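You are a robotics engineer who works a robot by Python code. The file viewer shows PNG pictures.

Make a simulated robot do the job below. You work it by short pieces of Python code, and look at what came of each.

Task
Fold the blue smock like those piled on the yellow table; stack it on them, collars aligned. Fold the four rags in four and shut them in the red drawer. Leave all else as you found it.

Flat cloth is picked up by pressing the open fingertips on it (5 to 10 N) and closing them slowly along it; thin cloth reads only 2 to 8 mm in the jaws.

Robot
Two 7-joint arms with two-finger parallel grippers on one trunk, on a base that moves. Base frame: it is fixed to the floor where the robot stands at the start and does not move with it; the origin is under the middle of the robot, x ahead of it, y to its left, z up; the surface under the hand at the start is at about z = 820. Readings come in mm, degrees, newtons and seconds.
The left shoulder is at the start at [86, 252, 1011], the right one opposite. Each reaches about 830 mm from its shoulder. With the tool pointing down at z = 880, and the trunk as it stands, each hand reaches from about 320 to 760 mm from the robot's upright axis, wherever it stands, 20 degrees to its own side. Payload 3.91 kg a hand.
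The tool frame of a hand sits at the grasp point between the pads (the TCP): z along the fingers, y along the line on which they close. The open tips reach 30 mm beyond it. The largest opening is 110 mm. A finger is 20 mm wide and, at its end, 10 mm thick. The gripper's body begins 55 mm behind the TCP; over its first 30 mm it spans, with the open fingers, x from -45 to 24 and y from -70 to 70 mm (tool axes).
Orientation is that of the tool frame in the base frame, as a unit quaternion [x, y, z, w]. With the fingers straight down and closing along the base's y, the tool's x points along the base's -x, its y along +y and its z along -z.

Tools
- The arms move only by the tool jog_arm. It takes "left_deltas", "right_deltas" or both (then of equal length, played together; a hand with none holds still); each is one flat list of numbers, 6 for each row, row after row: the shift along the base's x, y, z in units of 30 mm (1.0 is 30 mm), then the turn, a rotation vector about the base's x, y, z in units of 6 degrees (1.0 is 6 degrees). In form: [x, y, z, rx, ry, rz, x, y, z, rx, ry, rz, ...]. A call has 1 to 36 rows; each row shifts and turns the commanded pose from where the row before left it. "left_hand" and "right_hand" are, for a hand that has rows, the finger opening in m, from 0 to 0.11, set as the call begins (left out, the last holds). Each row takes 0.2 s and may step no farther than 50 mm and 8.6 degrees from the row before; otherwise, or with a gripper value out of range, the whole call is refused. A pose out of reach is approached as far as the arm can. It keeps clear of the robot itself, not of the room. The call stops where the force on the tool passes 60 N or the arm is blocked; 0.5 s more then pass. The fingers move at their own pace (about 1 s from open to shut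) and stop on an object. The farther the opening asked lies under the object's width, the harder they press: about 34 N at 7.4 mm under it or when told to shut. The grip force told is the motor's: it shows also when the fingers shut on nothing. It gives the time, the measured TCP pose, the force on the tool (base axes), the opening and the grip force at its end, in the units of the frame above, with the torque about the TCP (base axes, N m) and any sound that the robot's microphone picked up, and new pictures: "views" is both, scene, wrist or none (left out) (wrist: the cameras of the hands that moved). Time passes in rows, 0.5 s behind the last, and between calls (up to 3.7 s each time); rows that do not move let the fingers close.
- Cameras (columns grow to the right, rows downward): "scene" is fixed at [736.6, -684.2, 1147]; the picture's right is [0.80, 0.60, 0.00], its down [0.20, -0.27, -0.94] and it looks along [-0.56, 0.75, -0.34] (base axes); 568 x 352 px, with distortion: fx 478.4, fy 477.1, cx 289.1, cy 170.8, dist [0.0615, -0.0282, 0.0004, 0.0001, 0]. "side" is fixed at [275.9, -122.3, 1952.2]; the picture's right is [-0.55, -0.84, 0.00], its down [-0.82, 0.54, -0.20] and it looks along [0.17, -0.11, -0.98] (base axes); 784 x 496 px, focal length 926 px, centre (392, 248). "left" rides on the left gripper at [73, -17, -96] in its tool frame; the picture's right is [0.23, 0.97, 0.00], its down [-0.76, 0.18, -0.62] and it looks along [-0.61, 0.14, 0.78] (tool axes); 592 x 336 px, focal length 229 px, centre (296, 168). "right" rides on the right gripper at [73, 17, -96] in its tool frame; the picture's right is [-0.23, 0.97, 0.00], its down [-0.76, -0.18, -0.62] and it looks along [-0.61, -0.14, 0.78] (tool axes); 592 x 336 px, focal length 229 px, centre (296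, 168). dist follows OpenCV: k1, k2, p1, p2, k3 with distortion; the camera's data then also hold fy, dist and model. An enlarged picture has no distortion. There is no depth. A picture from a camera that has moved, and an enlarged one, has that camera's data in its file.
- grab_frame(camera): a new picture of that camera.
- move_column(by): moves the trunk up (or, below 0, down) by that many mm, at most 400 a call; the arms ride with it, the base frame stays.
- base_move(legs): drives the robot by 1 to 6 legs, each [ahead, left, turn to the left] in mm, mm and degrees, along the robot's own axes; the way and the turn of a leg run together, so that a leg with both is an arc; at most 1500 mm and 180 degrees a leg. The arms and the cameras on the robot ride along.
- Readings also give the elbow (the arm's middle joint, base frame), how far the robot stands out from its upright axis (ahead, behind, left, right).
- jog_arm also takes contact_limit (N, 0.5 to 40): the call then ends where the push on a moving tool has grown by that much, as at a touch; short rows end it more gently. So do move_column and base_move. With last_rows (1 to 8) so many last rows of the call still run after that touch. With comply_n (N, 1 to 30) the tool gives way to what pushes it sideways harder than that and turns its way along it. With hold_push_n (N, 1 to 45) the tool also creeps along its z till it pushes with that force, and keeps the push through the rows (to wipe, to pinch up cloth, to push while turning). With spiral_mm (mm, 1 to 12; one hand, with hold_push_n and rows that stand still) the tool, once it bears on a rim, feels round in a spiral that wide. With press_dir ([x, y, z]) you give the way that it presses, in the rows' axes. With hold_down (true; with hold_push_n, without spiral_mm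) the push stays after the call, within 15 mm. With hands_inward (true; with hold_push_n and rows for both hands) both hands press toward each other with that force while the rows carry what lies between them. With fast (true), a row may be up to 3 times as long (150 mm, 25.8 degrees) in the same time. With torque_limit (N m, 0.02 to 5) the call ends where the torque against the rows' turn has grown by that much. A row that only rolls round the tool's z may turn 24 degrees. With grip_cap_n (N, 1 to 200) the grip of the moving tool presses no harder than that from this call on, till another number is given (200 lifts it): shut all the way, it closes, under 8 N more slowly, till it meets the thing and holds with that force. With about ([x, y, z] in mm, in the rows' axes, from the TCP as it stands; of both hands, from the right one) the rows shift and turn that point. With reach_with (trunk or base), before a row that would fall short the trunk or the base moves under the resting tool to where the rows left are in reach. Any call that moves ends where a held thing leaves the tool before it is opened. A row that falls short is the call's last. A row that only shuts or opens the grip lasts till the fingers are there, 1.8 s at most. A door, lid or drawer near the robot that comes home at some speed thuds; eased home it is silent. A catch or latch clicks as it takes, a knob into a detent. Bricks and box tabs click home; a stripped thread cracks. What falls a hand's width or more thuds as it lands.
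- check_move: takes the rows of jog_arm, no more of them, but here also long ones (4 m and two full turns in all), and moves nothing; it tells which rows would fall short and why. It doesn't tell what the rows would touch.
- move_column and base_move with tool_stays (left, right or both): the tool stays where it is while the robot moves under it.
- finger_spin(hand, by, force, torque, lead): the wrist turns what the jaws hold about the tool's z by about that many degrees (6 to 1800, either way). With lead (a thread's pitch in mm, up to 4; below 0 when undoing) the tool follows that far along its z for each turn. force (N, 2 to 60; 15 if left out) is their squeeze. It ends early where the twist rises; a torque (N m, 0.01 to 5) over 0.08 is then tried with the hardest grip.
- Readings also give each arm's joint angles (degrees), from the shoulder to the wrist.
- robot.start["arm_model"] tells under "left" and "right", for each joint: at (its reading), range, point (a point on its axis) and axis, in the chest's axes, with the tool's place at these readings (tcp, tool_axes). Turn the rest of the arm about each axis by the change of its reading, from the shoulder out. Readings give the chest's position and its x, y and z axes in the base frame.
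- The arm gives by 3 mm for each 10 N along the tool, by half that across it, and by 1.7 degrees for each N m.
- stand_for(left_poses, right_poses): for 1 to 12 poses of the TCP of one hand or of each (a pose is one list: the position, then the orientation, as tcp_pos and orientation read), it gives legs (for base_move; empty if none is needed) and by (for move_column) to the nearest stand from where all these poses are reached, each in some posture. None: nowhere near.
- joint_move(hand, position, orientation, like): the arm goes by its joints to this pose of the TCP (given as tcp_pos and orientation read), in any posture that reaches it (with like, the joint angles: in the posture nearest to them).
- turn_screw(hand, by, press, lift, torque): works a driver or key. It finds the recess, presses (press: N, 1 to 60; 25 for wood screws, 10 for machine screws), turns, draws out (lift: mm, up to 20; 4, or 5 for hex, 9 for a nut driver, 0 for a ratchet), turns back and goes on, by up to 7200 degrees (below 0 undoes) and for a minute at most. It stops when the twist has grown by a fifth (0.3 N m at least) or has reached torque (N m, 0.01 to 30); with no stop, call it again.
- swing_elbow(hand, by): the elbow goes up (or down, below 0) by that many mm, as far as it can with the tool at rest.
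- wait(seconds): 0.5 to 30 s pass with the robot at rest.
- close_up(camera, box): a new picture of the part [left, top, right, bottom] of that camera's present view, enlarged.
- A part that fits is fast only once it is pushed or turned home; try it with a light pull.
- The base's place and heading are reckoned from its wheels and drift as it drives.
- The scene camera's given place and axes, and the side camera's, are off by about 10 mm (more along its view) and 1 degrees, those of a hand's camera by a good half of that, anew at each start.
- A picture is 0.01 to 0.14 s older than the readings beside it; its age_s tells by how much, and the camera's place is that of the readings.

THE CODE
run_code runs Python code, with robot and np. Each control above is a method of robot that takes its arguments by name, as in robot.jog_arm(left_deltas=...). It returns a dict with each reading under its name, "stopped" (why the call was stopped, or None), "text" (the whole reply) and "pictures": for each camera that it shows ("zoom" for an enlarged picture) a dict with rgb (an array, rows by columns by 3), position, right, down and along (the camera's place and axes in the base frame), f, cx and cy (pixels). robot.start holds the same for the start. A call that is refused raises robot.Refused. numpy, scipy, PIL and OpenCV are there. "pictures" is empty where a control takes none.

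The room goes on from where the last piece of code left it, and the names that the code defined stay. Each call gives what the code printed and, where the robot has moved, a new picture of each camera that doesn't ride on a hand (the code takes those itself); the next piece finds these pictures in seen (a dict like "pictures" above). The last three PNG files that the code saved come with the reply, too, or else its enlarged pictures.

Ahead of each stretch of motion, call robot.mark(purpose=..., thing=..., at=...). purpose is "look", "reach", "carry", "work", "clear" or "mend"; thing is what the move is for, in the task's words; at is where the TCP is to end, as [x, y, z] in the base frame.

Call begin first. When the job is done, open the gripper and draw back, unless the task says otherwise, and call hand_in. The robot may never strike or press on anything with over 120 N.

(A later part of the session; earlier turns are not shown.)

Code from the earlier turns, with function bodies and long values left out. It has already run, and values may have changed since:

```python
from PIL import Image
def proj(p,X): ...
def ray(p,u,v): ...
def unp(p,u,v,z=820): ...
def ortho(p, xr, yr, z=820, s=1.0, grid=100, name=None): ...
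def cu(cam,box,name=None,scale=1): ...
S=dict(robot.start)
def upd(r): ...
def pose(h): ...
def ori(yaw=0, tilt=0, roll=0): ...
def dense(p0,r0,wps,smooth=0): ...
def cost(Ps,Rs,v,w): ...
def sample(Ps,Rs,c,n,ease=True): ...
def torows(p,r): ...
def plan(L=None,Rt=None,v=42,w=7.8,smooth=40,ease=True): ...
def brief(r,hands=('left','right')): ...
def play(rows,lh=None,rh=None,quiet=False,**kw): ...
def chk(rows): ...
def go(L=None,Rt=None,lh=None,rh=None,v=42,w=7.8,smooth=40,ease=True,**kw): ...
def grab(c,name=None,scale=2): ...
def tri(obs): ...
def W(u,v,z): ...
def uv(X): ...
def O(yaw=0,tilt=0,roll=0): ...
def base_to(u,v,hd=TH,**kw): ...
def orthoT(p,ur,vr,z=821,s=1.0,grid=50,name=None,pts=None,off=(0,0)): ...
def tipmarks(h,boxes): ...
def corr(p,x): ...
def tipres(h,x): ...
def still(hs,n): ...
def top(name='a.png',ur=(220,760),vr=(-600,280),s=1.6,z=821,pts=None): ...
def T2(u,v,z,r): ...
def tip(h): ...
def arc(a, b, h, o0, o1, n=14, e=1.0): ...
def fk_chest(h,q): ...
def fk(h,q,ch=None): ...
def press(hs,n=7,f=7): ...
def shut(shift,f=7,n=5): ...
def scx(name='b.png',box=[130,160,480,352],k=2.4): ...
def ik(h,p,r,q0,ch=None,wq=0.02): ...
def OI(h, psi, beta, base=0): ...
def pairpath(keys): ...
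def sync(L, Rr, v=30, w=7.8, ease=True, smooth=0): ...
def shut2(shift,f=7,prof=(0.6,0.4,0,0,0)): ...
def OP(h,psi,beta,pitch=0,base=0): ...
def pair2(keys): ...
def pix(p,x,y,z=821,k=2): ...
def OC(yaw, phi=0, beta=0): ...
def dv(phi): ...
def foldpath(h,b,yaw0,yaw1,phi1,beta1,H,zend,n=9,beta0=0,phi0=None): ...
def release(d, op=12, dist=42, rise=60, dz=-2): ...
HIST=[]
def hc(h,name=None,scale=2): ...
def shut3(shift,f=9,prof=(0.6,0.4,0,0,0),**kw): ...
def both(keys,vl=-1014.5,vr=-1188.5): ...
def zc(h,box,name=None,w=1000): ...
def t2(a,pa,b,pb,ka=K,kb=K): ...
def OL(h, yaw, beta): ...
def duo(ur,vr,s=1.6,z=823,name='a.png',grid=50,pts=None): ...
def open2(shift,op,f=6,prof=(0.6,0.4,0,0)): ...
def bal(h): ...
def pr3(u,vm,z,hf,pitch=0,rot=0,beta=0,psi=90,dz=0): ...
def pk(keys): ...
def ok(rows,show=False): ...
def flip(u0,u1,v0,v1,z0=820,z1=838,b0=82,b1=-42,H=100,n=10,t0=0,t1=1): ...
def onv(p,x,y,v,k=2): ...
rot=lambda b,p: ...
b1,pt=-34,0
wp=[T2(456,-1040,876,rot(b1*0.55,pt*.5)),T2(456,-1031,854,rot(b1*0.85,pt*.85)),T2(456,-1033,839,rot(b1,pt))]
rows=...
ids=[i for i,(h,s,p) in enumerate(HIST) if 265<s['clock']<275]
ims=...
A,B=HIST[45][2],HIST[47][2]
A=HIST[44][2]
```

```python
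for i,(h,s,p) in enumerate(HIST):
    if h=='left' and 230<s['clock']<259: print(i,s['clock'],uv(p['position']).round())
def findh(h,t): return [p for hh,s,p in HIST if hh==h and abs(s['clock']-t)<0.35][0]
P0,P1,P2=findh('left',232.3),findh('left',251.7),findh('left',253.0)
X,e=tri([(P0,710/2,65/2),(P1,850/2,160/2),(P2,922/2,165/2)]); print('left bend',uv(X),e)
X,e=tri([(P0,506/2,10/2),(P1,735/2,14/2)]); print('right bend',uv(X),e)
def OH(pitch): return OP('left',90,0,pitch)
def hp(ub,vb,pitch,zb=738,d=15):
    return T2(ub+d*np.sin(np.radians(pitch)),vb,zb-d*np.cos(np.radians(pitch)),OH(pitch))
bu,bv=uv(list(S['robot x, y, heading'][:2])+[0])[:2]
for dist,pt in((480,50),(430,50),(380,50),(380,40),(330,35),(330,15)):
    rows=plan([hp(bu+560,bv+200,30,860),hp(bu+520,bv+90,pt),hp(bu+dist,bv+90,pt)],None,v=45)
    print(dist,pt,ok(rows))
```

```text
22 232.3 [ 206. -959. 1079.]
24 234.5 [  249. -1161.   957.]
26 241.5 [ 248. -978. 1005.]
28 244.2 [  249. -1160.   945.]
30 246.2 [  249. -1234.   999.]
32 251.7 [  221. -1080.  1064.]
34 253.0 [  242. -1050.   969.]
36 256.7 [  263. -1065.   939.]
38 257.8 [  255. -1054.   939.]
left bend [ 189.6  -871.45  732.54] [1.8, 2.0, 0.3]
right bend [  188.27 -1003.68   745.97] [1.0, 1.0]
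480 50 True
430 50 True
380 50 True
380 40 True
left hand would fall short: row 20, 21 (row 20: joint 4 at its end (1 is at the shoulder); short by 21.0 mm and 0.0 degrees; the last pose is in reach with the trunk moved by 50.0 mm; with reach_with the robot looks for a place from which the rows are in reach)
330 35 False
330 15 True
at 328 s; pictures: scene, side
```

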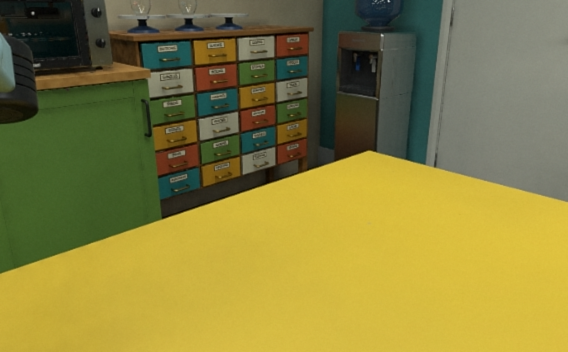

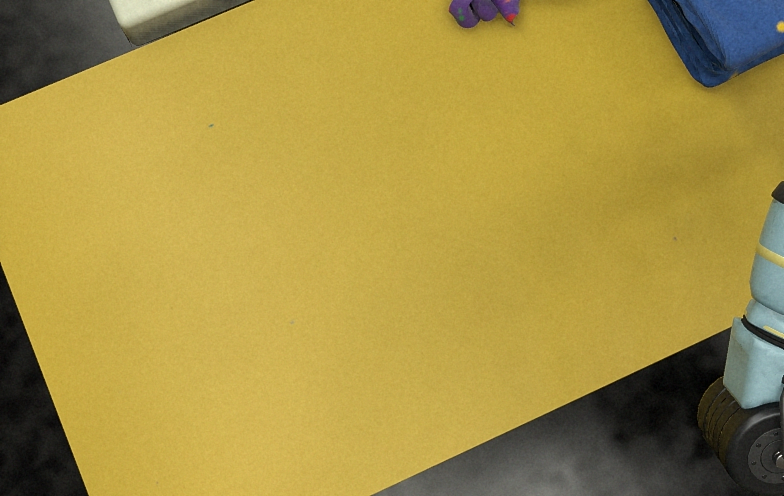

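```python
for dist,pt,off in((290,5,100),(275,0,100),(275,0,130),(260,0,150),(275,10,150)):
    rows=plan([hp(bu+560,bv+200,30,860),hp(bu+dist+200,bv+off,50),hp(bu+dist+100,bv+off,35),hp(bu+dist,bv+off,pt)],None,v=45)
    print(dist,pt,off,ok(rows))
def emu(wps,bu2,bv2):
    d=W(bu-bu2,bv-bv2,0); return [(p+d,r) for p,r in wps]
for b2 in((-290,-1000),(-290,-1030),(-250,-1000)):
    wp=[T2(310,-1230,950,OC(0,-90,25)),T2(305,-1335,835,OC(0,-90,78)),T2(305,-1250,815,OC(0,-90,80))]+flip(305,305,-1250,-1040,b0=80,b1=-28,n=6)
    rows=plan(None,emu(wp,*b2),v=48,w=8.5,smooth=0,ease=False); print(b2,len(rows['right']),ok(rows))
```

```text
left hand would fall short: row 20, 21, 23 (row 20: joint 4 at its end (1 is at the shoulder); short by 13.0 mm and 4.0 degrees; the last pose is in reach with the trunk moved by 50.0 mm; with reach_with the robot looks for a place from which the rows are in reach)
290 5 100 False
left hand would fall short: row 19, 20, 22 (row 19: joint 4 at its end (1 is at the shoulder); short by 26.0 mm and 8.0 degrees; the last pose is in reach with the trunk moved by 50.0 mm; with reach_with the robot looks for a place from which the rows are in reach)
275 0 100 False
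left hand would fall short: row 18, 19, 20, 21, 22 (row 18: joint 4 at its end (1 is at the shoulder); short by 32.0 mm and 6.0 degrees; the last pose is in reach with the trunk moved by 50.0 mm; with reach_with the robot looks for a place from which the rows are in reach)
275 0 130 False
left hand would fall short: row 17, 18, 19, 20, 21, 22, 23 (row 17: joint 4 at its end (1 is at the shoulder); short by 25.0 mm and 4.0 degrees; the last pose is in reach with the trunk moved by 100.0 mm; with reach_with the robot looks for a place from which the rows are in reach)
260 0 150 False
left hand would fall short: row 18, 19, 20, 21, 22 (row 18: joint 4 at its end (1 is at the shoulder); short by 41.0 mm and 6.0 degrees; the last pose is in reach with the trunk moved by 100.0 mm; with reach_with the robot looks for a place from which the rows are in reach)
275 10 150 False
(-290, -1000) 26 True
(-290, -1030) 26 True
(-250, -1000) 25 True
at 328 s; pictures: scene, side
```

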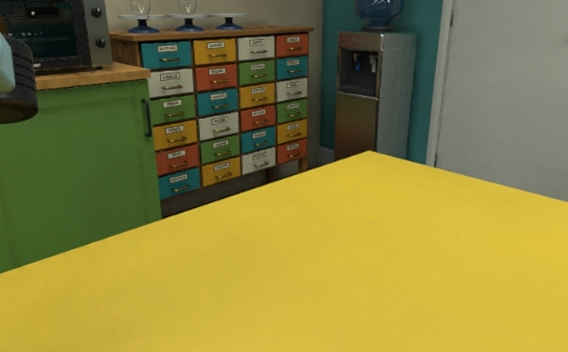

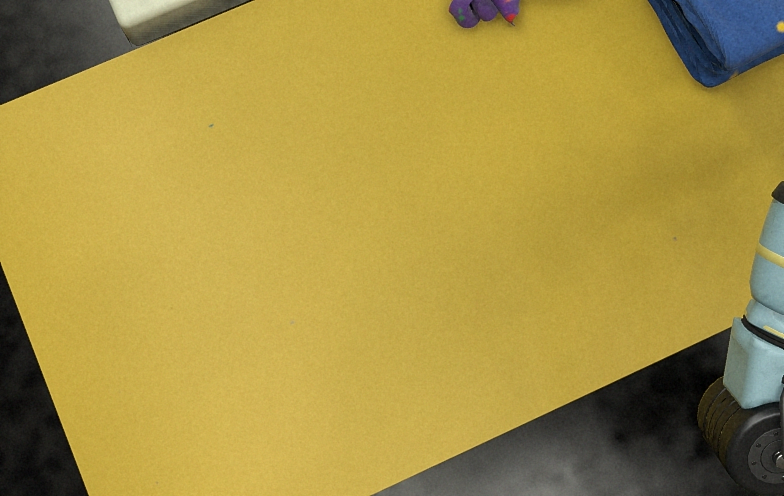

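```python
def ok2(rows):
    a={h+'_deltas':[float(round(x,5)) for x in v[:36].ravel()] for h,v in rows.items()}
    t=robot.check_move(**a)['text']; return 'OK' if 'every row' in t else t[:170]
for dist,pt,off in((275,0,63),(275,0,20),(275,10,20),(275,0,-20),(275,20,-20),(295,10,40),(295,0,63)):
    rows=plan([hp(bu+560,bv+200,30,860),hp(bu+dist+200,bv+off,45),hp(bu+dist+110,bv+off,25),hp(bu+dist+50,bv+off,pt+8),hp(bu+dist,bv+off,pt)],None,v=45)
    print(dist,pt,off,ok2(rows))
```

```text
275 0 63 OK
275 0 20 OK
275 10 20 OK
275 0 -20 OK
275 20 -20 OK
295 10 40 OK
295 0 63 OK
at 328 s; pictures: scene, side
```

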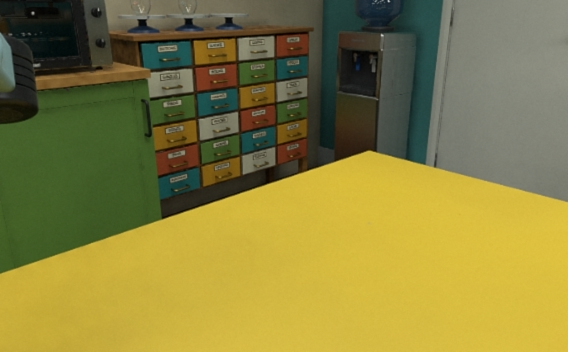

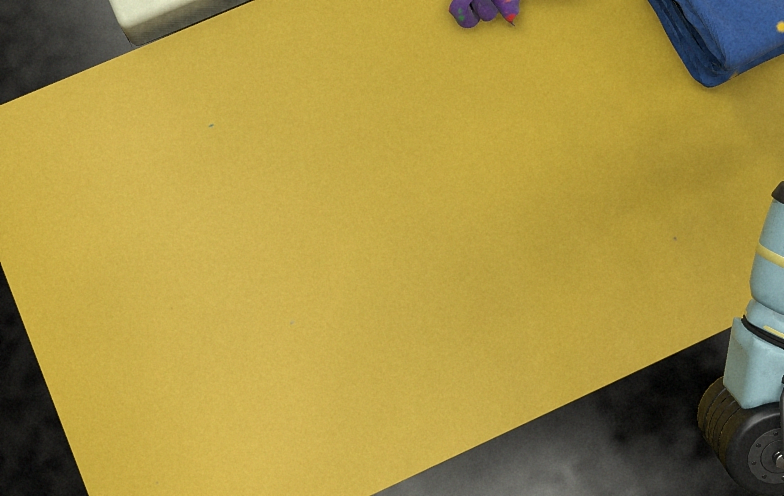

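```python
robot.mark(purpose='reach',thing='handle of the red drawer',at=[float(x) for x in hp(186,-945,48,736)[0]])
r=base_to(-290,-1000)
rows=plan([hp(140,-860,25,880),hp(186,-945,48,736,d=-45)],[T2(200,-1280,950,OC(0,-90,30)),T2(290,-1345,870,OC(0,-90,62))],v=36,w=8.2)
if ok(rows):
    play(rows,lh=36,rh=58)
    pl=hc('left','l.png'); pr=hc('right','r.png'); print(tip('left'))
```

```text
stopped: None t 330.3
  left [59.0, -737.3, 1009.1] F [0.1, -0.1, -0.3] w 50.3 g 0.0 J [127.7, 64.4, -63.4, 108.1, -61.9, 98.1, -128.1] elb [-105.0, -451.2, 1037.1]
  right [-65.4, -1144.4, 1004.7] F [0.0, 0.3, -0.5] w 13.6 g 0.1 J [153.2, 39.0, -87.1, 121.3, -65.2, 95.3, -96.2] elb [-184.0, -1429.0, 1148.0]
[-435.8, -943.1, -9.1] [-282.9  -999.66    0.  ] [510.0, 320.0, 620.0, 500.0]
stopped: None t 333.9
  left [-19.7, -953.8, 787.5] F [-0.2, -0.1, 0.5] w 36.2 g 0.0 J [125.3, 16.1, -112.9, 137.2, -146.2, 102.5, 34.8] elb [17.9, -696.0, 1005.9]
  right [71.1, -1400.0, 884.2] F [0.5, 1.8, 0.0] w 57.6 g 0.1 J [98.6, 57.8, -52.5, 66.0, -46.9, 91.6, -172.5] elb [-255.0, -1502.0, 944.0]
  | left joints allow a turn about the tool's z of: [150.0, -160.0] | right joints allow a turn about the tool's z of: [360.0, 0.0]
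[ 152.05 -945.05  767.43]
at 334 s; pictures: scene, side, l.png, r.png
```

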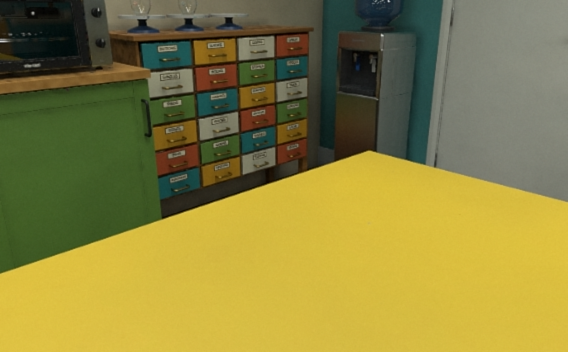

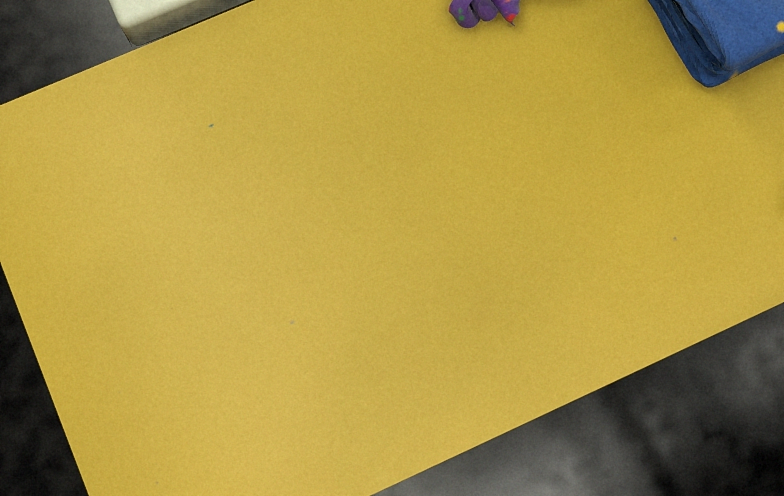

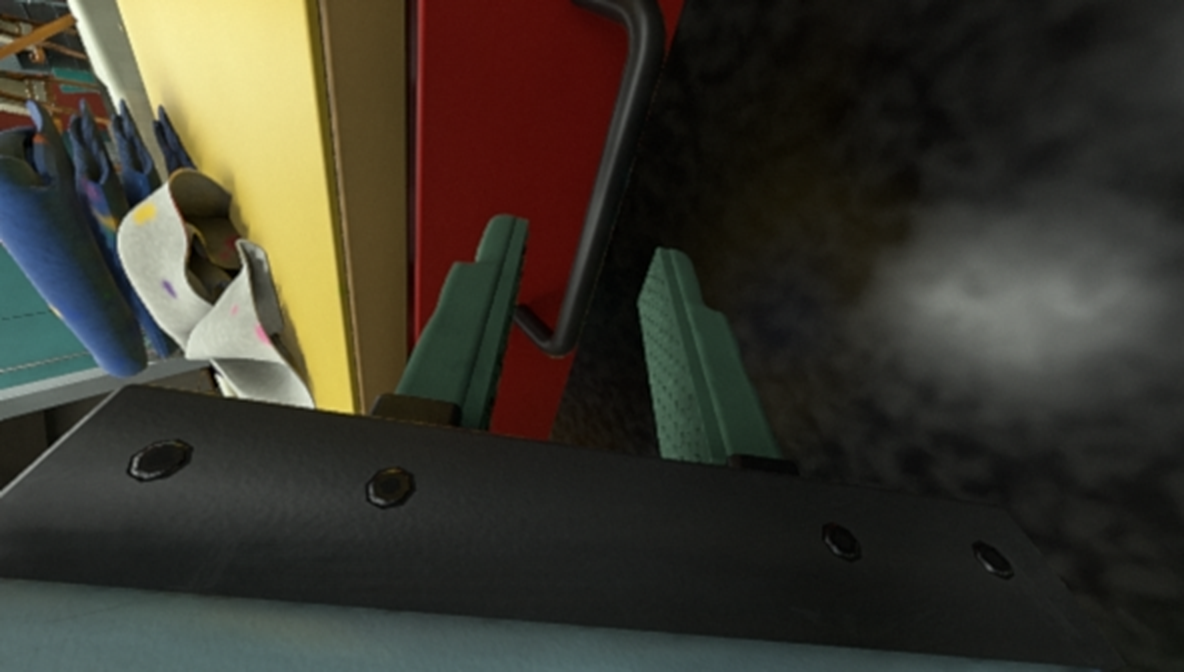

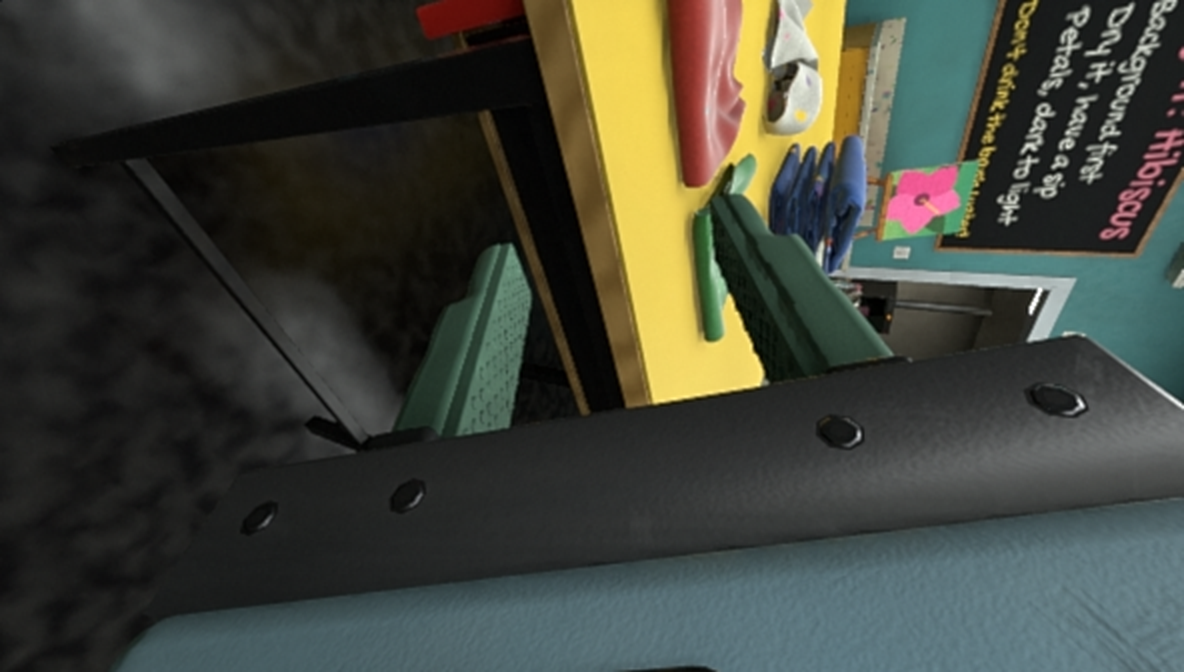

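```python
X,e=tri([(P0,710/2,65/2),(P1,850/2,160/2),(P2,922/2,165/2),(pl,559/2,343/2)]); print('left bend',uv(X),e)
X,e=tri([(P0,506/2,10/2),(P1,735/2,14/2),(pl,644/2,15/2)]); print('right bend',uv(X),e)
def onu(p,x,y,u,k=2):
    d=ray(p,x/k,y/k); o=uv(p['position']); dd=uv(d); t=(u-o[0])/dd[0]; return (o+t*dd).round(1)
for uu in(182,186,190): print(uu,onu(pl,622,150,uu),onu(pl,580,290,uu),onu(pl,559,343,uu),onu(pl,644,15,uu))
print('front top',onu(pl,420,100,221),'bottom',onu(pl,680,10,221),onu(pl,552,435,221),'table top',onu(pl,322,200,221),'under',onu(pl,406,200,221))
```

```text
left bend [ 189.36 -870.74  731.39] [1.8, 2.2, 0.2, 0.4]
right bend [  186.93 -1003.53   733.7 ] [2.4, 2.7, 1.5]
182 [ 182.  -965.8  731.4] [ 182.  -907.1  734.3] [ 182.  -879.1  739.2] [  182.  -1004.7   737.4]
186 [ 186.  -964.1  726.7] [ 186.  -903.2  729.8] [ 186.  -874.2  734.8] [  186.  -1004.4   732.9]
190 [ 190.  -962.4  722. ] [ 190.  -899.3  725.2] [ 190.  -869.3  730.4] [  190.  -1004.2   728.5]
front top [ 221.  -968.   785.7] bottom [  221.  -1006.6   673. ] [ 221.  -729.   678.8] table top [ 221.  -938.2  817.2] under [ 221.  -935.3  790.8]
at 334 s; pictures: none, as the robot has not moved
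```

```python
ZB=730; VB=-945
play(sync([hp(185.5,VB,48,ZB,d=-22),hp(185.5,VB,48,ZB,d=14)],None,v=16),lh=32)
play(still(['left'],4),lh=0)
robot.mark(purpose='work',thing='pull the red drawer open',at=[float(x) for x in hp(-14,VB,5,ZB,14)[0]])
r=play(sync([hp(160,VB,47,ZB,14)],None,v=6),contact_limit=25)
pl=hc('left','l.png'); print(r['text'][:900])
```

```text
stopped: None t 335.6
  left [24.0, -960.3, 740.2] F [0.0, -0.2, 0.0] w 32.3 g 0.1 J [125.1, 16.3, -120.7, 127.4, -151.9, 90.8, 34.2] elb [16.9, -692.9, 1002.1]
  | left joints allow a turn about the tool's z of: [120.0, -160.0]
stopped: None t 336.7
  left [24.2, -960.3, 740.4] F [1.3, -0.1, 1.6] w 11.8 g 34.1 J [125.2, 16.3, -120.7, 127.4, -151.8, 90.8, 34.0] elb [16.9, -692.9, 1002.1]
  | left joints allow a turn about the tool's z of: [120.0, -160.0]
stopped: None t 338.4
  left [-0.4, -956.1, 740.6] F [4.7, 3.1, 1.4] w 11.8 g 33.8 J [123.9, 15.0, -120.3, 130.7, -151.3, 95.3, 36.2] elb [17.0, -699.9, 995.0]
  | left joints allow a turn about the tool's z of: [110.0, -150.0]
clock: 338.4
left_tcp_pos: [-0.4, -956.1, 740.6]
left_orientation: [-0.593, 0.698, -0.303, 0.263]
left_contact_force: [4.7, 3.1, 1.4]
left_moment: [0.09, -0.05, -0.21]
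left_gripper_width: 11.8
left_grasp_force: 33.8
left_joint angles: [123.9, 15.0, -120.3, 130.7, -151.3, 95.3, 36.2]
left_elbow: [17.0, -699.9, 995.0]
right_tcp_pos: [71.4, -1399.6, 884.1]
right_orientation: [0.066, 0.856, 0.511, 0.039]
right_contact_force: [0.5, 1.7, 0.1]
right_moment: [-0.12, 0.02, 0.03]
right_gripper_width: 57.6
right_grasp_force: 0.0
right_joint angles: [98.6, 57.8, -52.7, 66.0, -46.9, 91.5, -172.6]
right_elbow: [-255.0, -1501.9, 945.1]
left joints allow a turn about the tool's z of: [110.0, -150.0]
trunk travel left (down, up): [-275.0, 239.0]
robot x, y, heading: [-436.1, -943.1, -9.1]
stands out: [620.0, 320.0, 390.0, 620.0]
chest position: [-371.7, -955.2, 1027.2]
chest axes: [[0.8099, -0.1296, -0.5
at 339 s; pictures: scene, side, l.png
```

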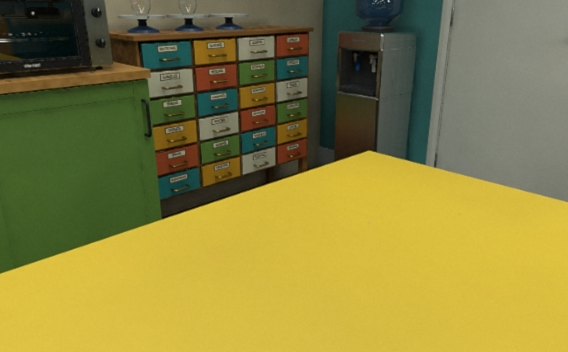

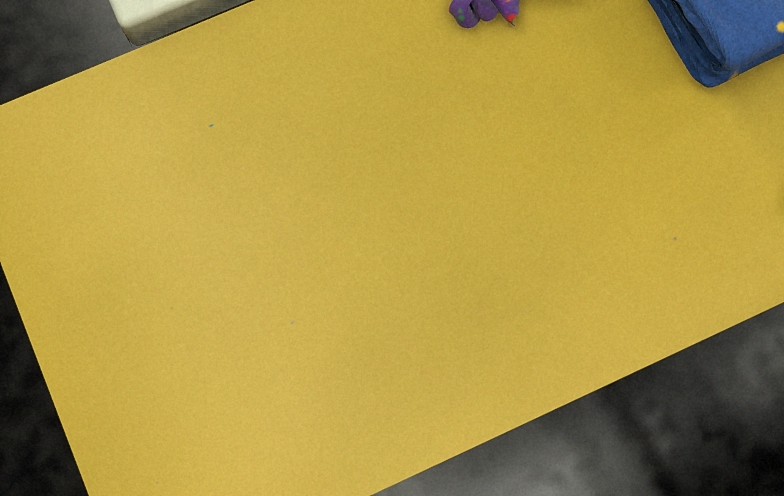

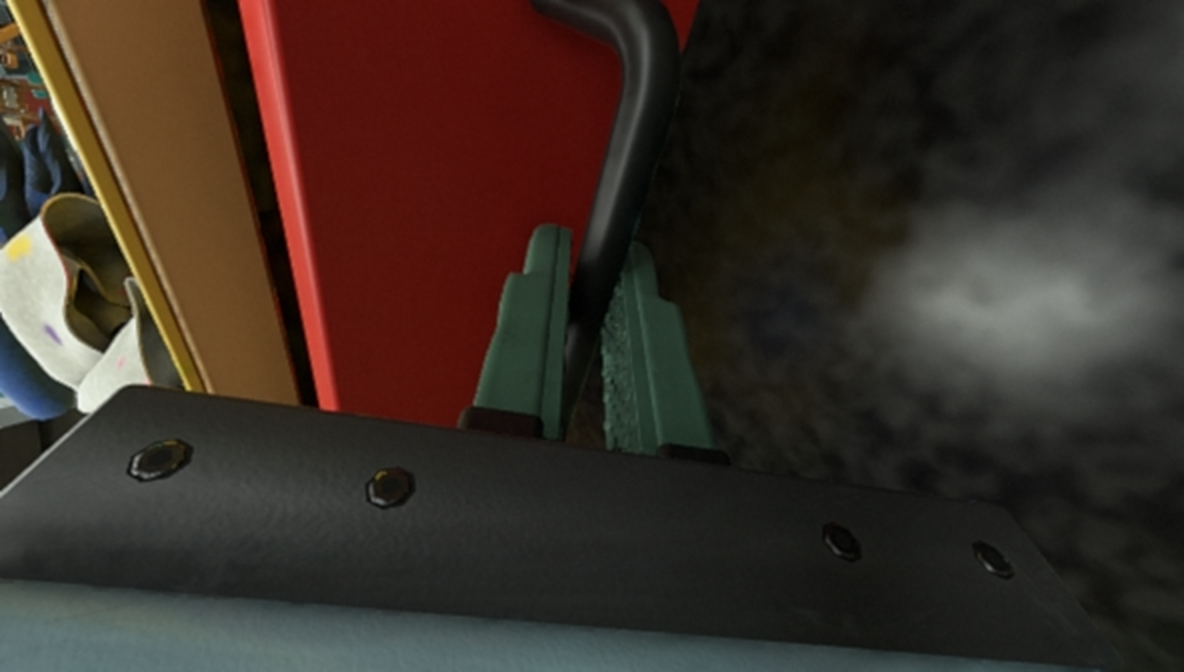

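```python
rows=sync([hp(100,VB+0.5,32,ZB,14),hp(40,VB+1,17,ZB,14),hp(-14,VB+1.5,6,ZB,14)],None,v=14,w=4)
if ok(rows):
    r=play(rows); print(r['left_moment'])
    pl=hc('left','l.png'); pr=hc('right','r.png')
```

```text
stopped: None t 341.5
  left [-163.6, -927.5, 747.5] F [5.6, 9.0, 3.8] w 11.8 g 33.7 J [118.8, 16.6, -104.5, 142.1, -111.3, 89.1, 37.1] elb [15.1, -694.1, 972.1]
  | left joints allow a turn about the tool's z of: [220.0, -140.0]
[0.29, -0.23, -0.51]
at 341 s; pictures: scene, side, l.png, r.png
```

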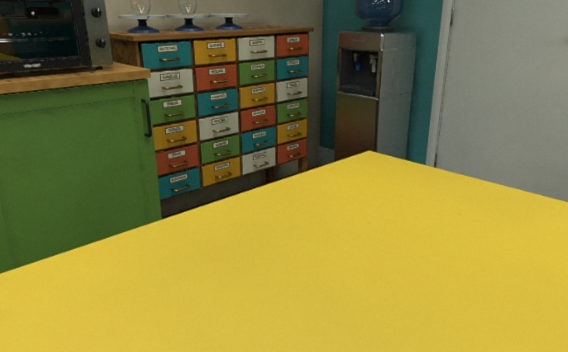

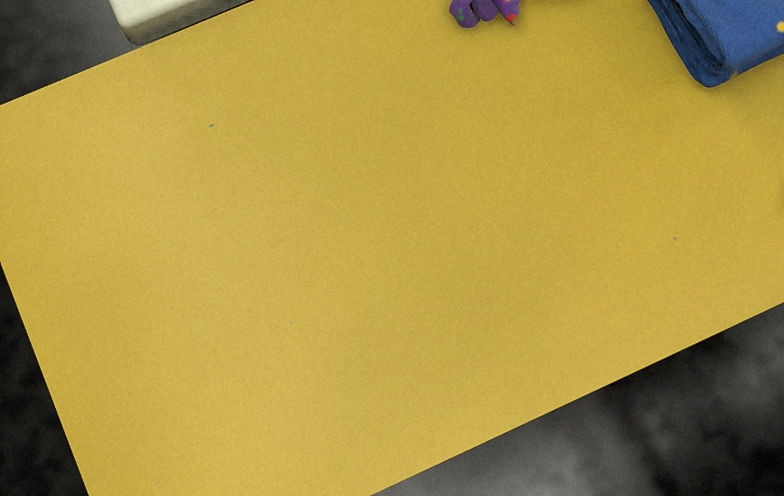

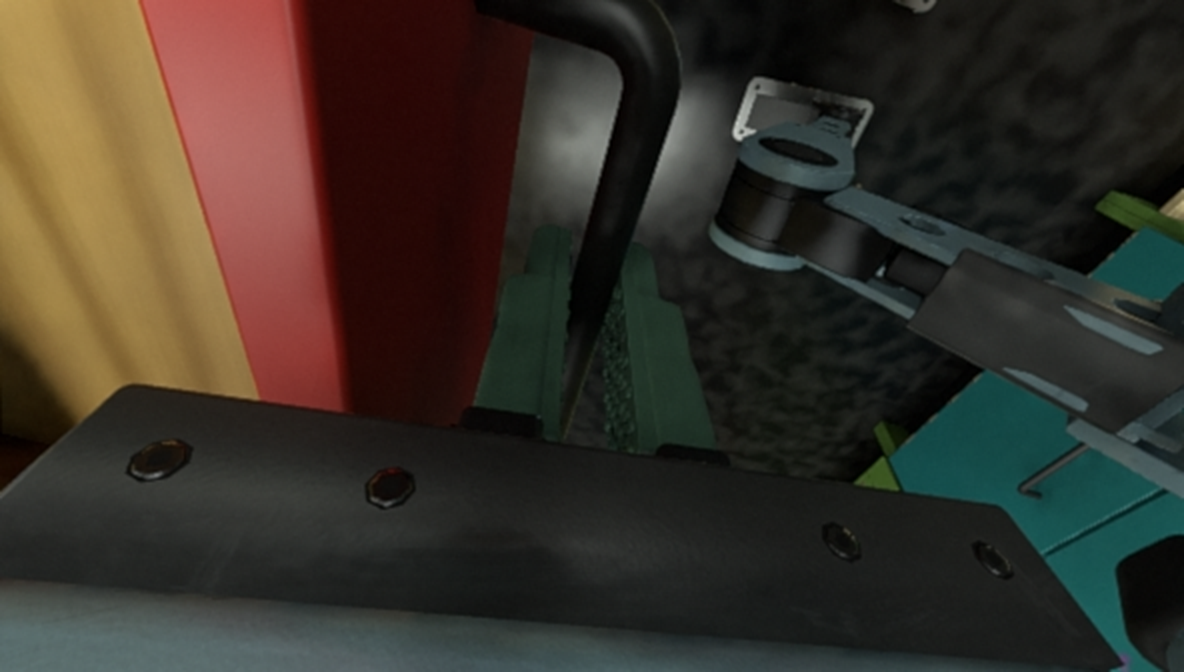

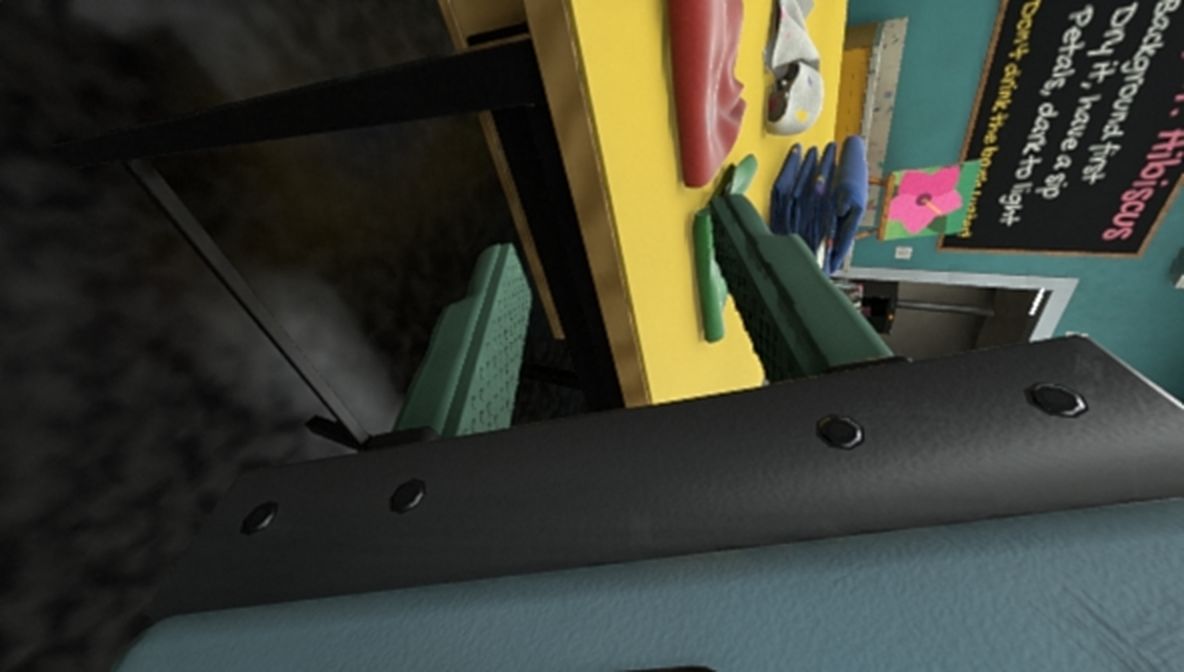

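```python
robot.mark(purpose='clear',thing='handle of the red drawer',at=[float(x) for x in T2(140,-990,960,OI('left',90,0))[0]])
play(still(['left'],2),lh=24,quiet=True)
a=tip('left')
rows=plan([T2(a[0]-1,a[1],a[2]+40,OH(4)),T2(a[0]+2,a[1],a[2]+90,OH(0)),T2(60,-955,880,OH(0)),T2(150,-1010,950,OI('left',90,8))],None,v=30,smooth=20)
if ok(rows):
    play(rows)
    pl=hc('left','l.png'); orthoT(pl,(-50,400),(-1250,-620),s=1.6,z=690,name='a.png'); orthoT(pl,(-50,400),(-1250,-620),s=1.6,z=780,name='b.png')
```

```text
stopped: None t 345.6
  left [-10.4, -1019.9, 978.6] F [-0.1, -0.1, 0.0] w 23.8 g 0.0 J [134.9, 16.0, -74.7, 102.5, -75.7, 96.8, 1.0] elb [11.9, -697.0, 1079.1]
  | left joints allow a turn about the tool's z of: [170.0, -190.0]
at 346 s; pictures: scene, side, l.png, a.png, b.png
```

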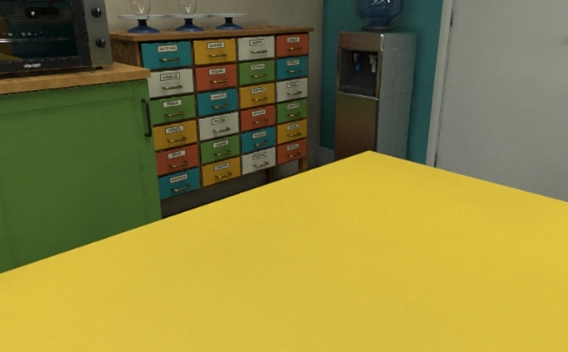

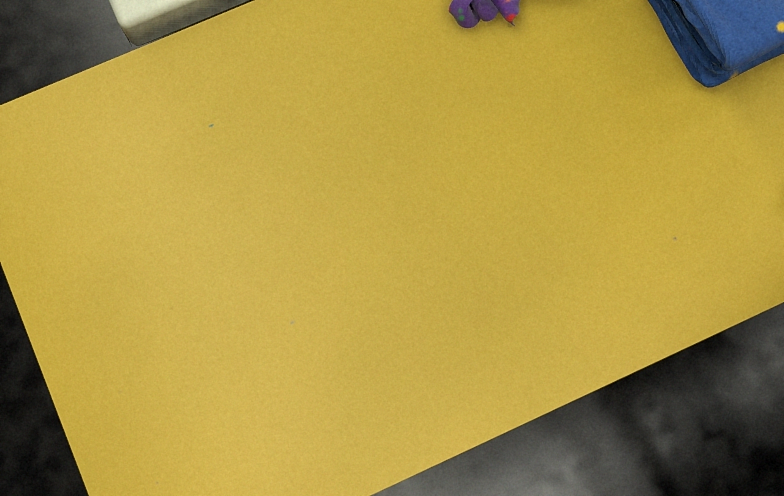

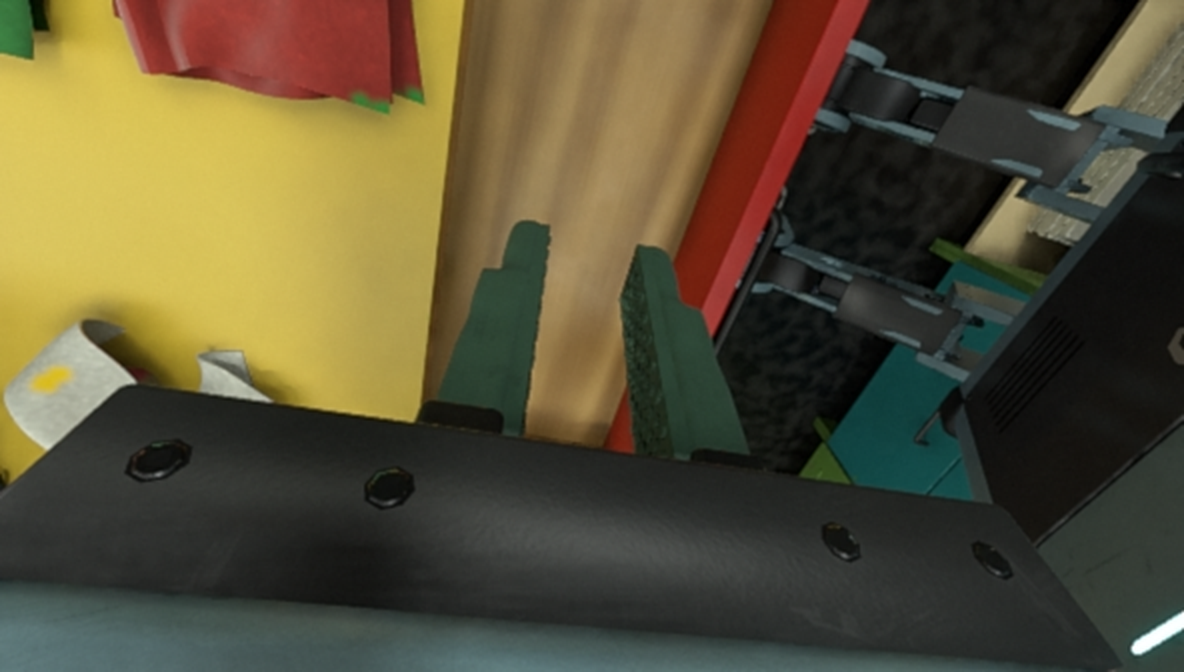

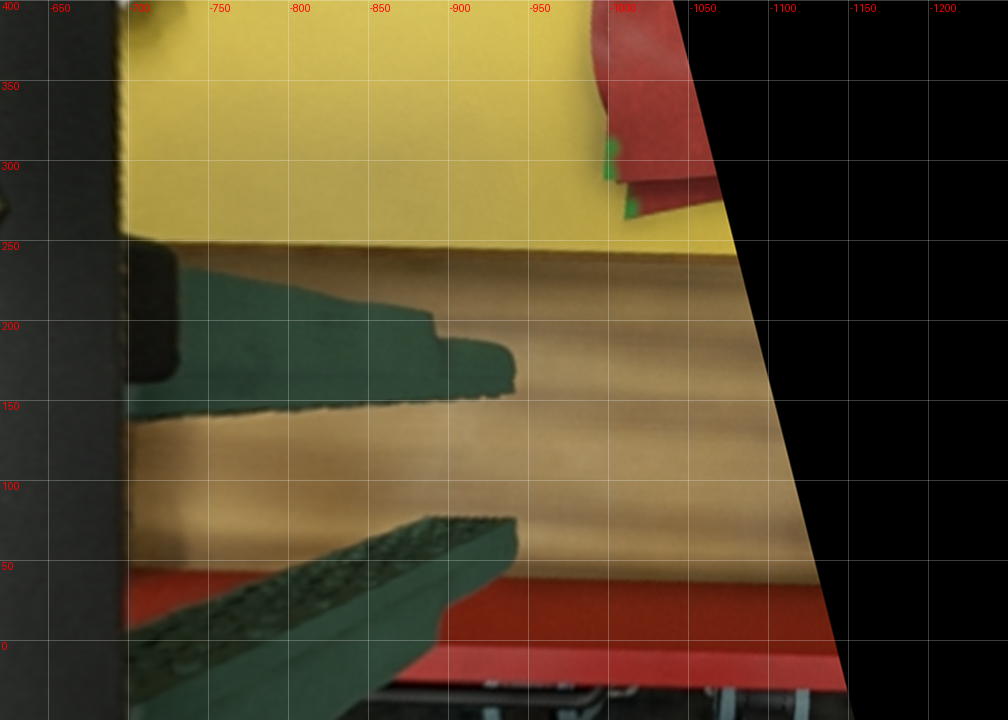

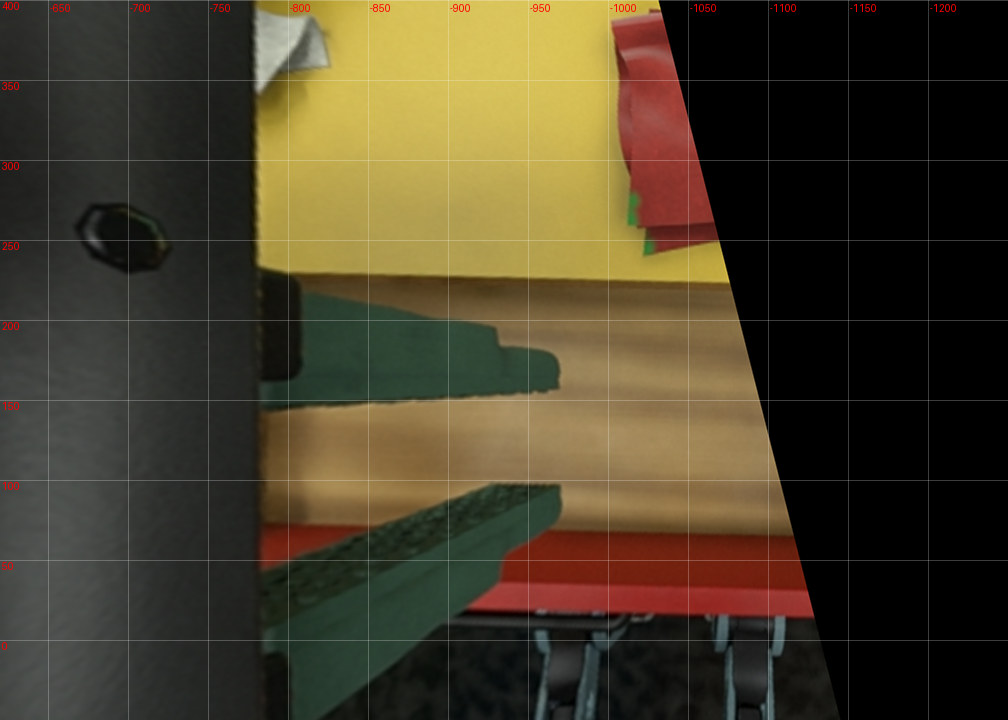

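```python
oL=OI('left',90,0); oc=OC(0,-90,79)
robot.mark(purpose='reach',thing='folded red rag, to slide its fold over the table\'s edge',at=[float(x) for x in T2(308,-1082,824,oL)[0]])
rows=plan([T2(290,-1075,900,OI('left',90,2)),T2(308,-1082,865,oL),T2(308,-1082,828,oL)],[T2(308,-1335,820,oc)],v=30,w=8)
if ok(rows):
    play(rows,lh=50,rh=58)
    press(['left'],6,5); z=tip('left')[2]; print(z)
    rows=sync([T2(308,-1210,z,oL)],None,v=18)
    if ok(rows):
        robot.mark(purpose='work',thing='slide the folded red rag to the table\'s edge',at=[float(x) for x in T2(308,-1210,z,oL)[0]])
        play(rows,hold_push_n=5)
    pl=hc('left','l.png'); pr=hc('right','r.png'); z2=zc('right',[220,0,400,200],'b.png',w=1184)
```

```text
right hand would fall short: row 9 (row 9: joint 6, 7 at its end (1 is at the shoulder); short by 5.0 mm and 1.0 degrees; another posture of the arm reaches the last pose; with reach_with the robot looks for a place from which the rows are in reach)
at 346 s; pictures: scene, side
```

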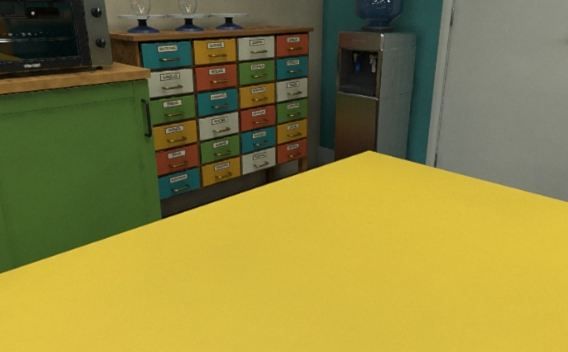

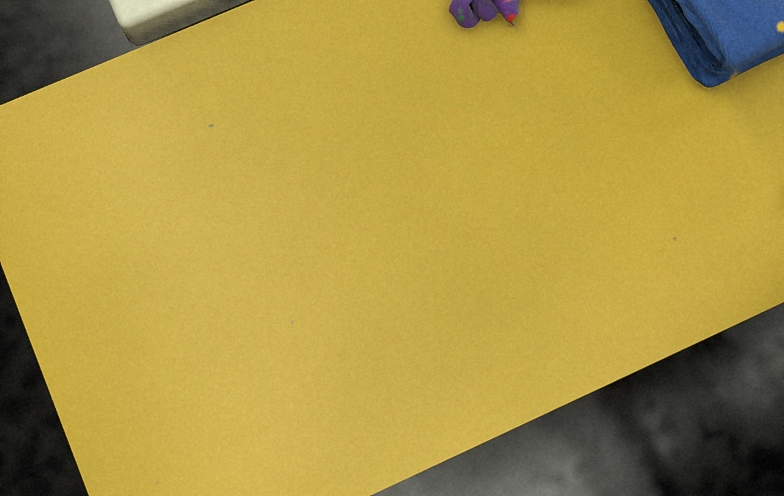

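```python
oc=OC(-5,-95,78)
rows=plan([T2(290,-1075,900,OI('left',90,2)),T2(308,-1082,865,oL),T2(308,-1082,828,oL)],[T2(303,-1318,820,oc)],v=30,w=8)
if ok(rows):
    play(rows,lh=50,rh=58)
    press(['left'],6,5); z=tip('left')[2]; print(z)
    rows=sync([T2(308,-1210,z,oL)],None,v=18)
    if ok(rows):
        robot.mark(purpose='work',thing='slide the folded red rag to the table\'s edge',at=[float(x) for x in T2(308,-1210,z,oL)[0]])
        play(rows,hold_push_n=5)
    pl=hc('left','l.png'); pr=hc('right','r.png'); z2=zc('right',[220,0,400,200],'b.png',w=1184)
```

```text
stopped: None t 347.8
  left [134.7, -1116.7, 857.6] F [0.3, -0.3, 0.4] w 49.7 g 0.1 J [127.8, -9.5, -88.6, 48.9, -88.4, 92.4, -31.4] elb [-10.1, -844.0, 1032.8]
  right [84.8, -1377.9, 825.9] F [-0.1, 2.1, -0.7] w 57.6 g 0.1 J [75.0, 43.2, -18.2, 62.5, -56.9, 93.1, -172.2] elb [-251.1, -1453.9, 844.0]
  | left joints allow a turn about the tool's z of: [140.0, -200.0] | right joints allow a turn about the tool's z of: [360.0, 0.0]
stopped: None t 349.2
  left [134.3, -1116.6, 854.1] F [-0.2, -0.3, 3.9] w 49.6 g 0.1 J [127.5, -9.4, -88.7, 49.2, -88.6, 91.9, -31.2] elb [-10.0, -843.0, 1030.6]
  | left joints allow a turn about the tool's z of: [140.0, -200.0]
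824.1005999340073
left hand would fall short: row 2, 3, 4, 5, 6, 7, 8, 9 (row 2: the arm would meet the robot's body; short by 7.0 mm and 0.0 degrees; no clear posture reaches the last pose from here; it does with the base 71.0 mm ahead and -71.0 to the left; with reach_with the robot looks for a place from which the rows are in reach)
at 349 s; pictures: scene, side, l.png, r.png, b.png
```

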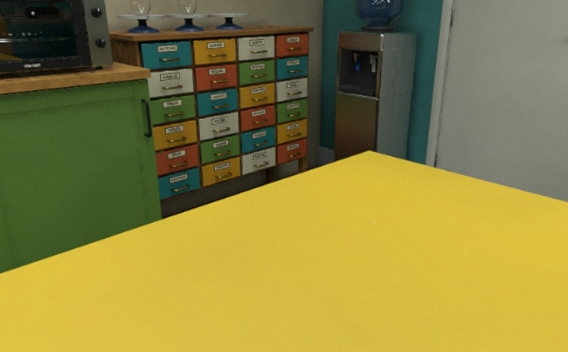

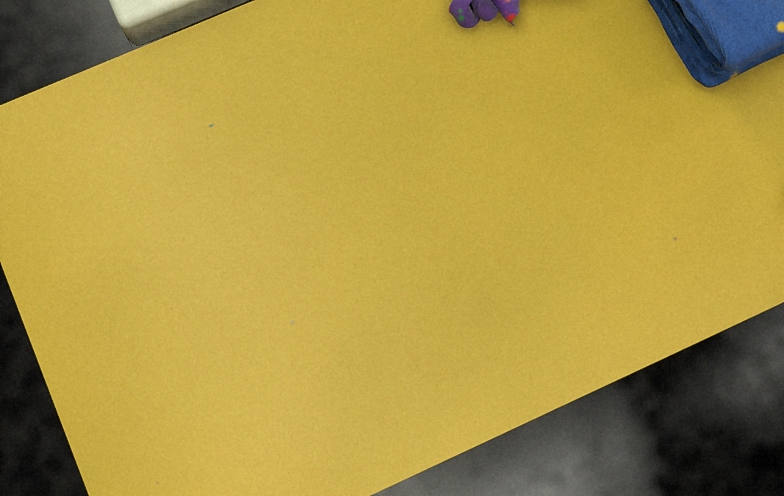

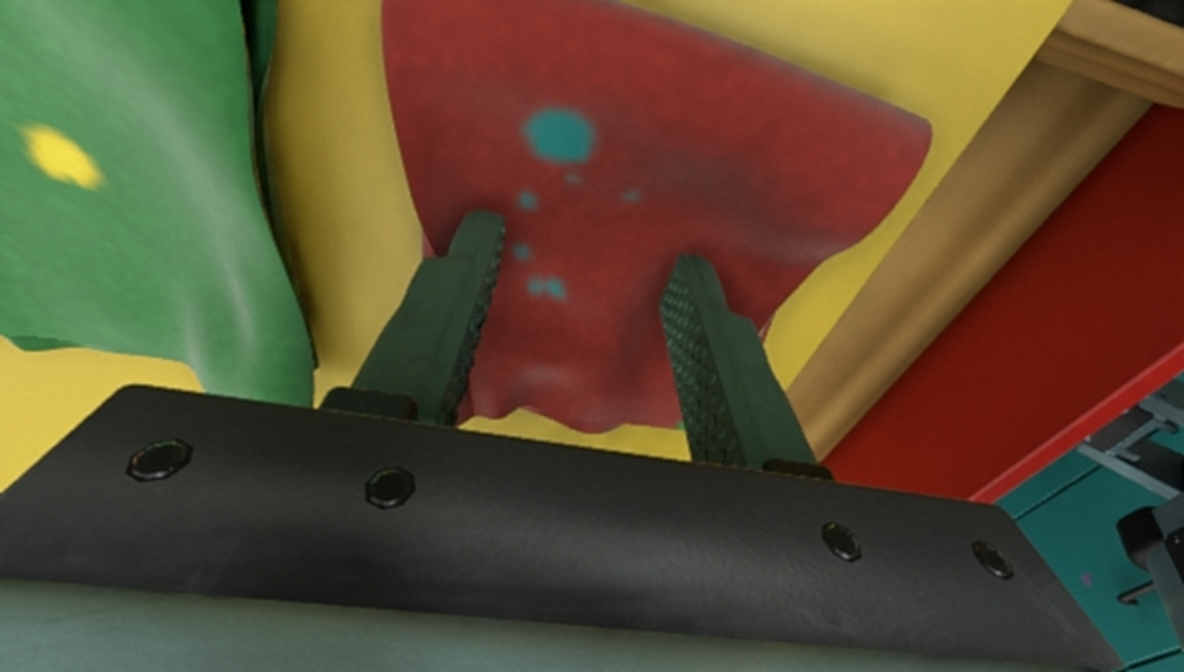

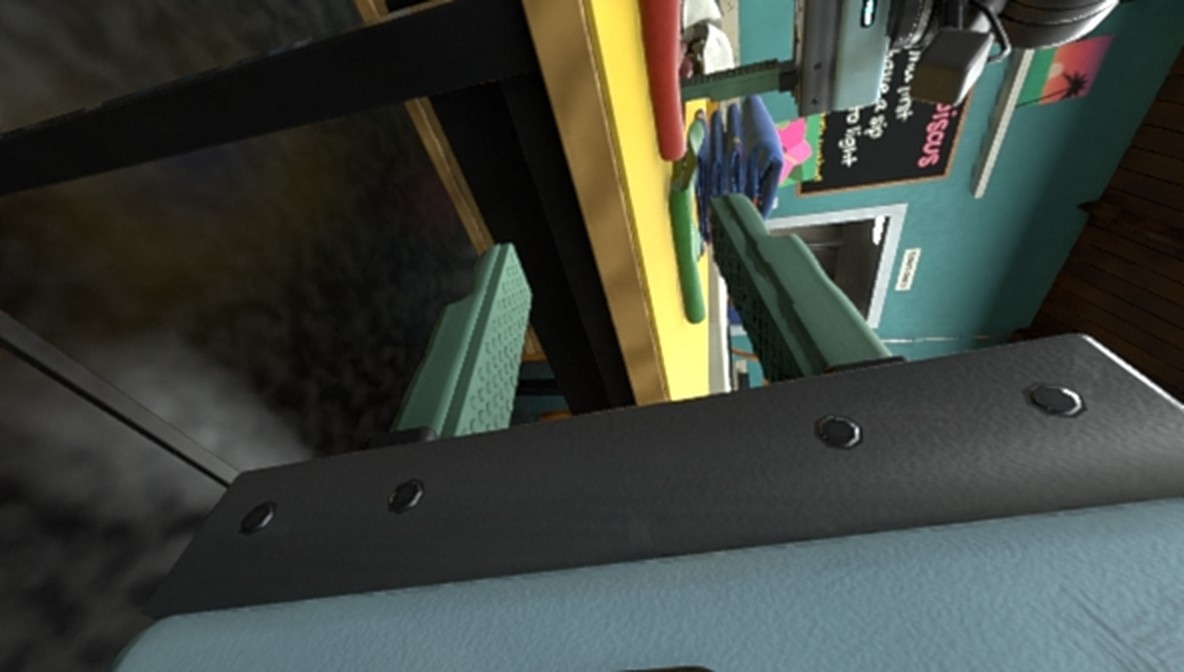

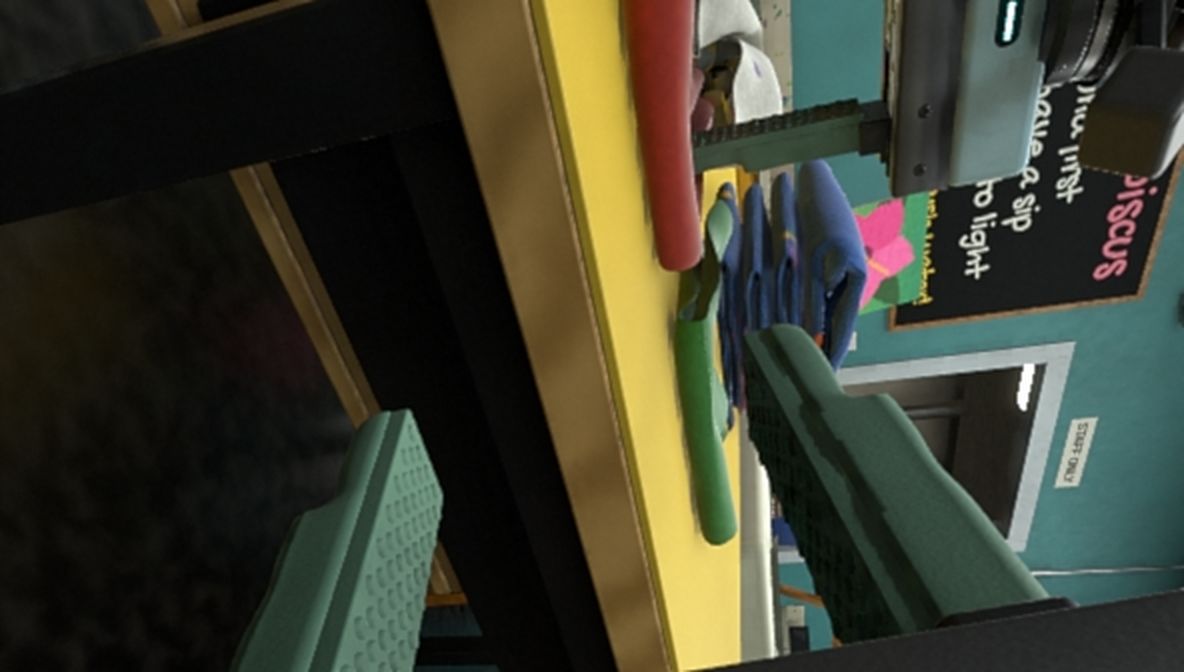

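```python
def cp(u,vc,zc,beta,yaw=90):  # pose from the fingertip's bearing edge, left hand leaning left
    b=np.radians(beta); return T2(u,vc-10*np.cos(b),zc+10*np.sin(b),OC(yaw,90,beta))
z=tip('left')[2]-0.5
for B in (36,42,48):
    rows=sync([cp(308,-1072-128*t,z,B*t) for t in(0.25,0.5,0.75,1)],None,v=16,w=6)
    if ok(rows): break
print(B)
if ok(rows):
    robot.mark(purpose='work',thing='slide the folded red rag to the table\'s edge',at=[float(x) for x in cp(308,-1200,z,B)[0]])
    play(rows,hold_push_n=5,press_dir=[0,0,-1])
    pl=hc('left','l.png'); pr=hc('right','r.png'); print(tip('left'))
```

```text
36
stopped: None t 351.3
  left [118.5, -1222.4, 852.5] F [0.4, 1.4, 4.7] w 49.7 g 0.1 J [117.4, -9.8, -76.3, 49.1, -84.8, 66.6, -36.1] elb [-12.1, -843.9, 981.1]
  | left joints allow a turn about the tool's z of: [130.0, -210.0]
[  308.09 -1206.4    828.2 ]
at 351 s; pictures: scene, side, l.png, r.png
```

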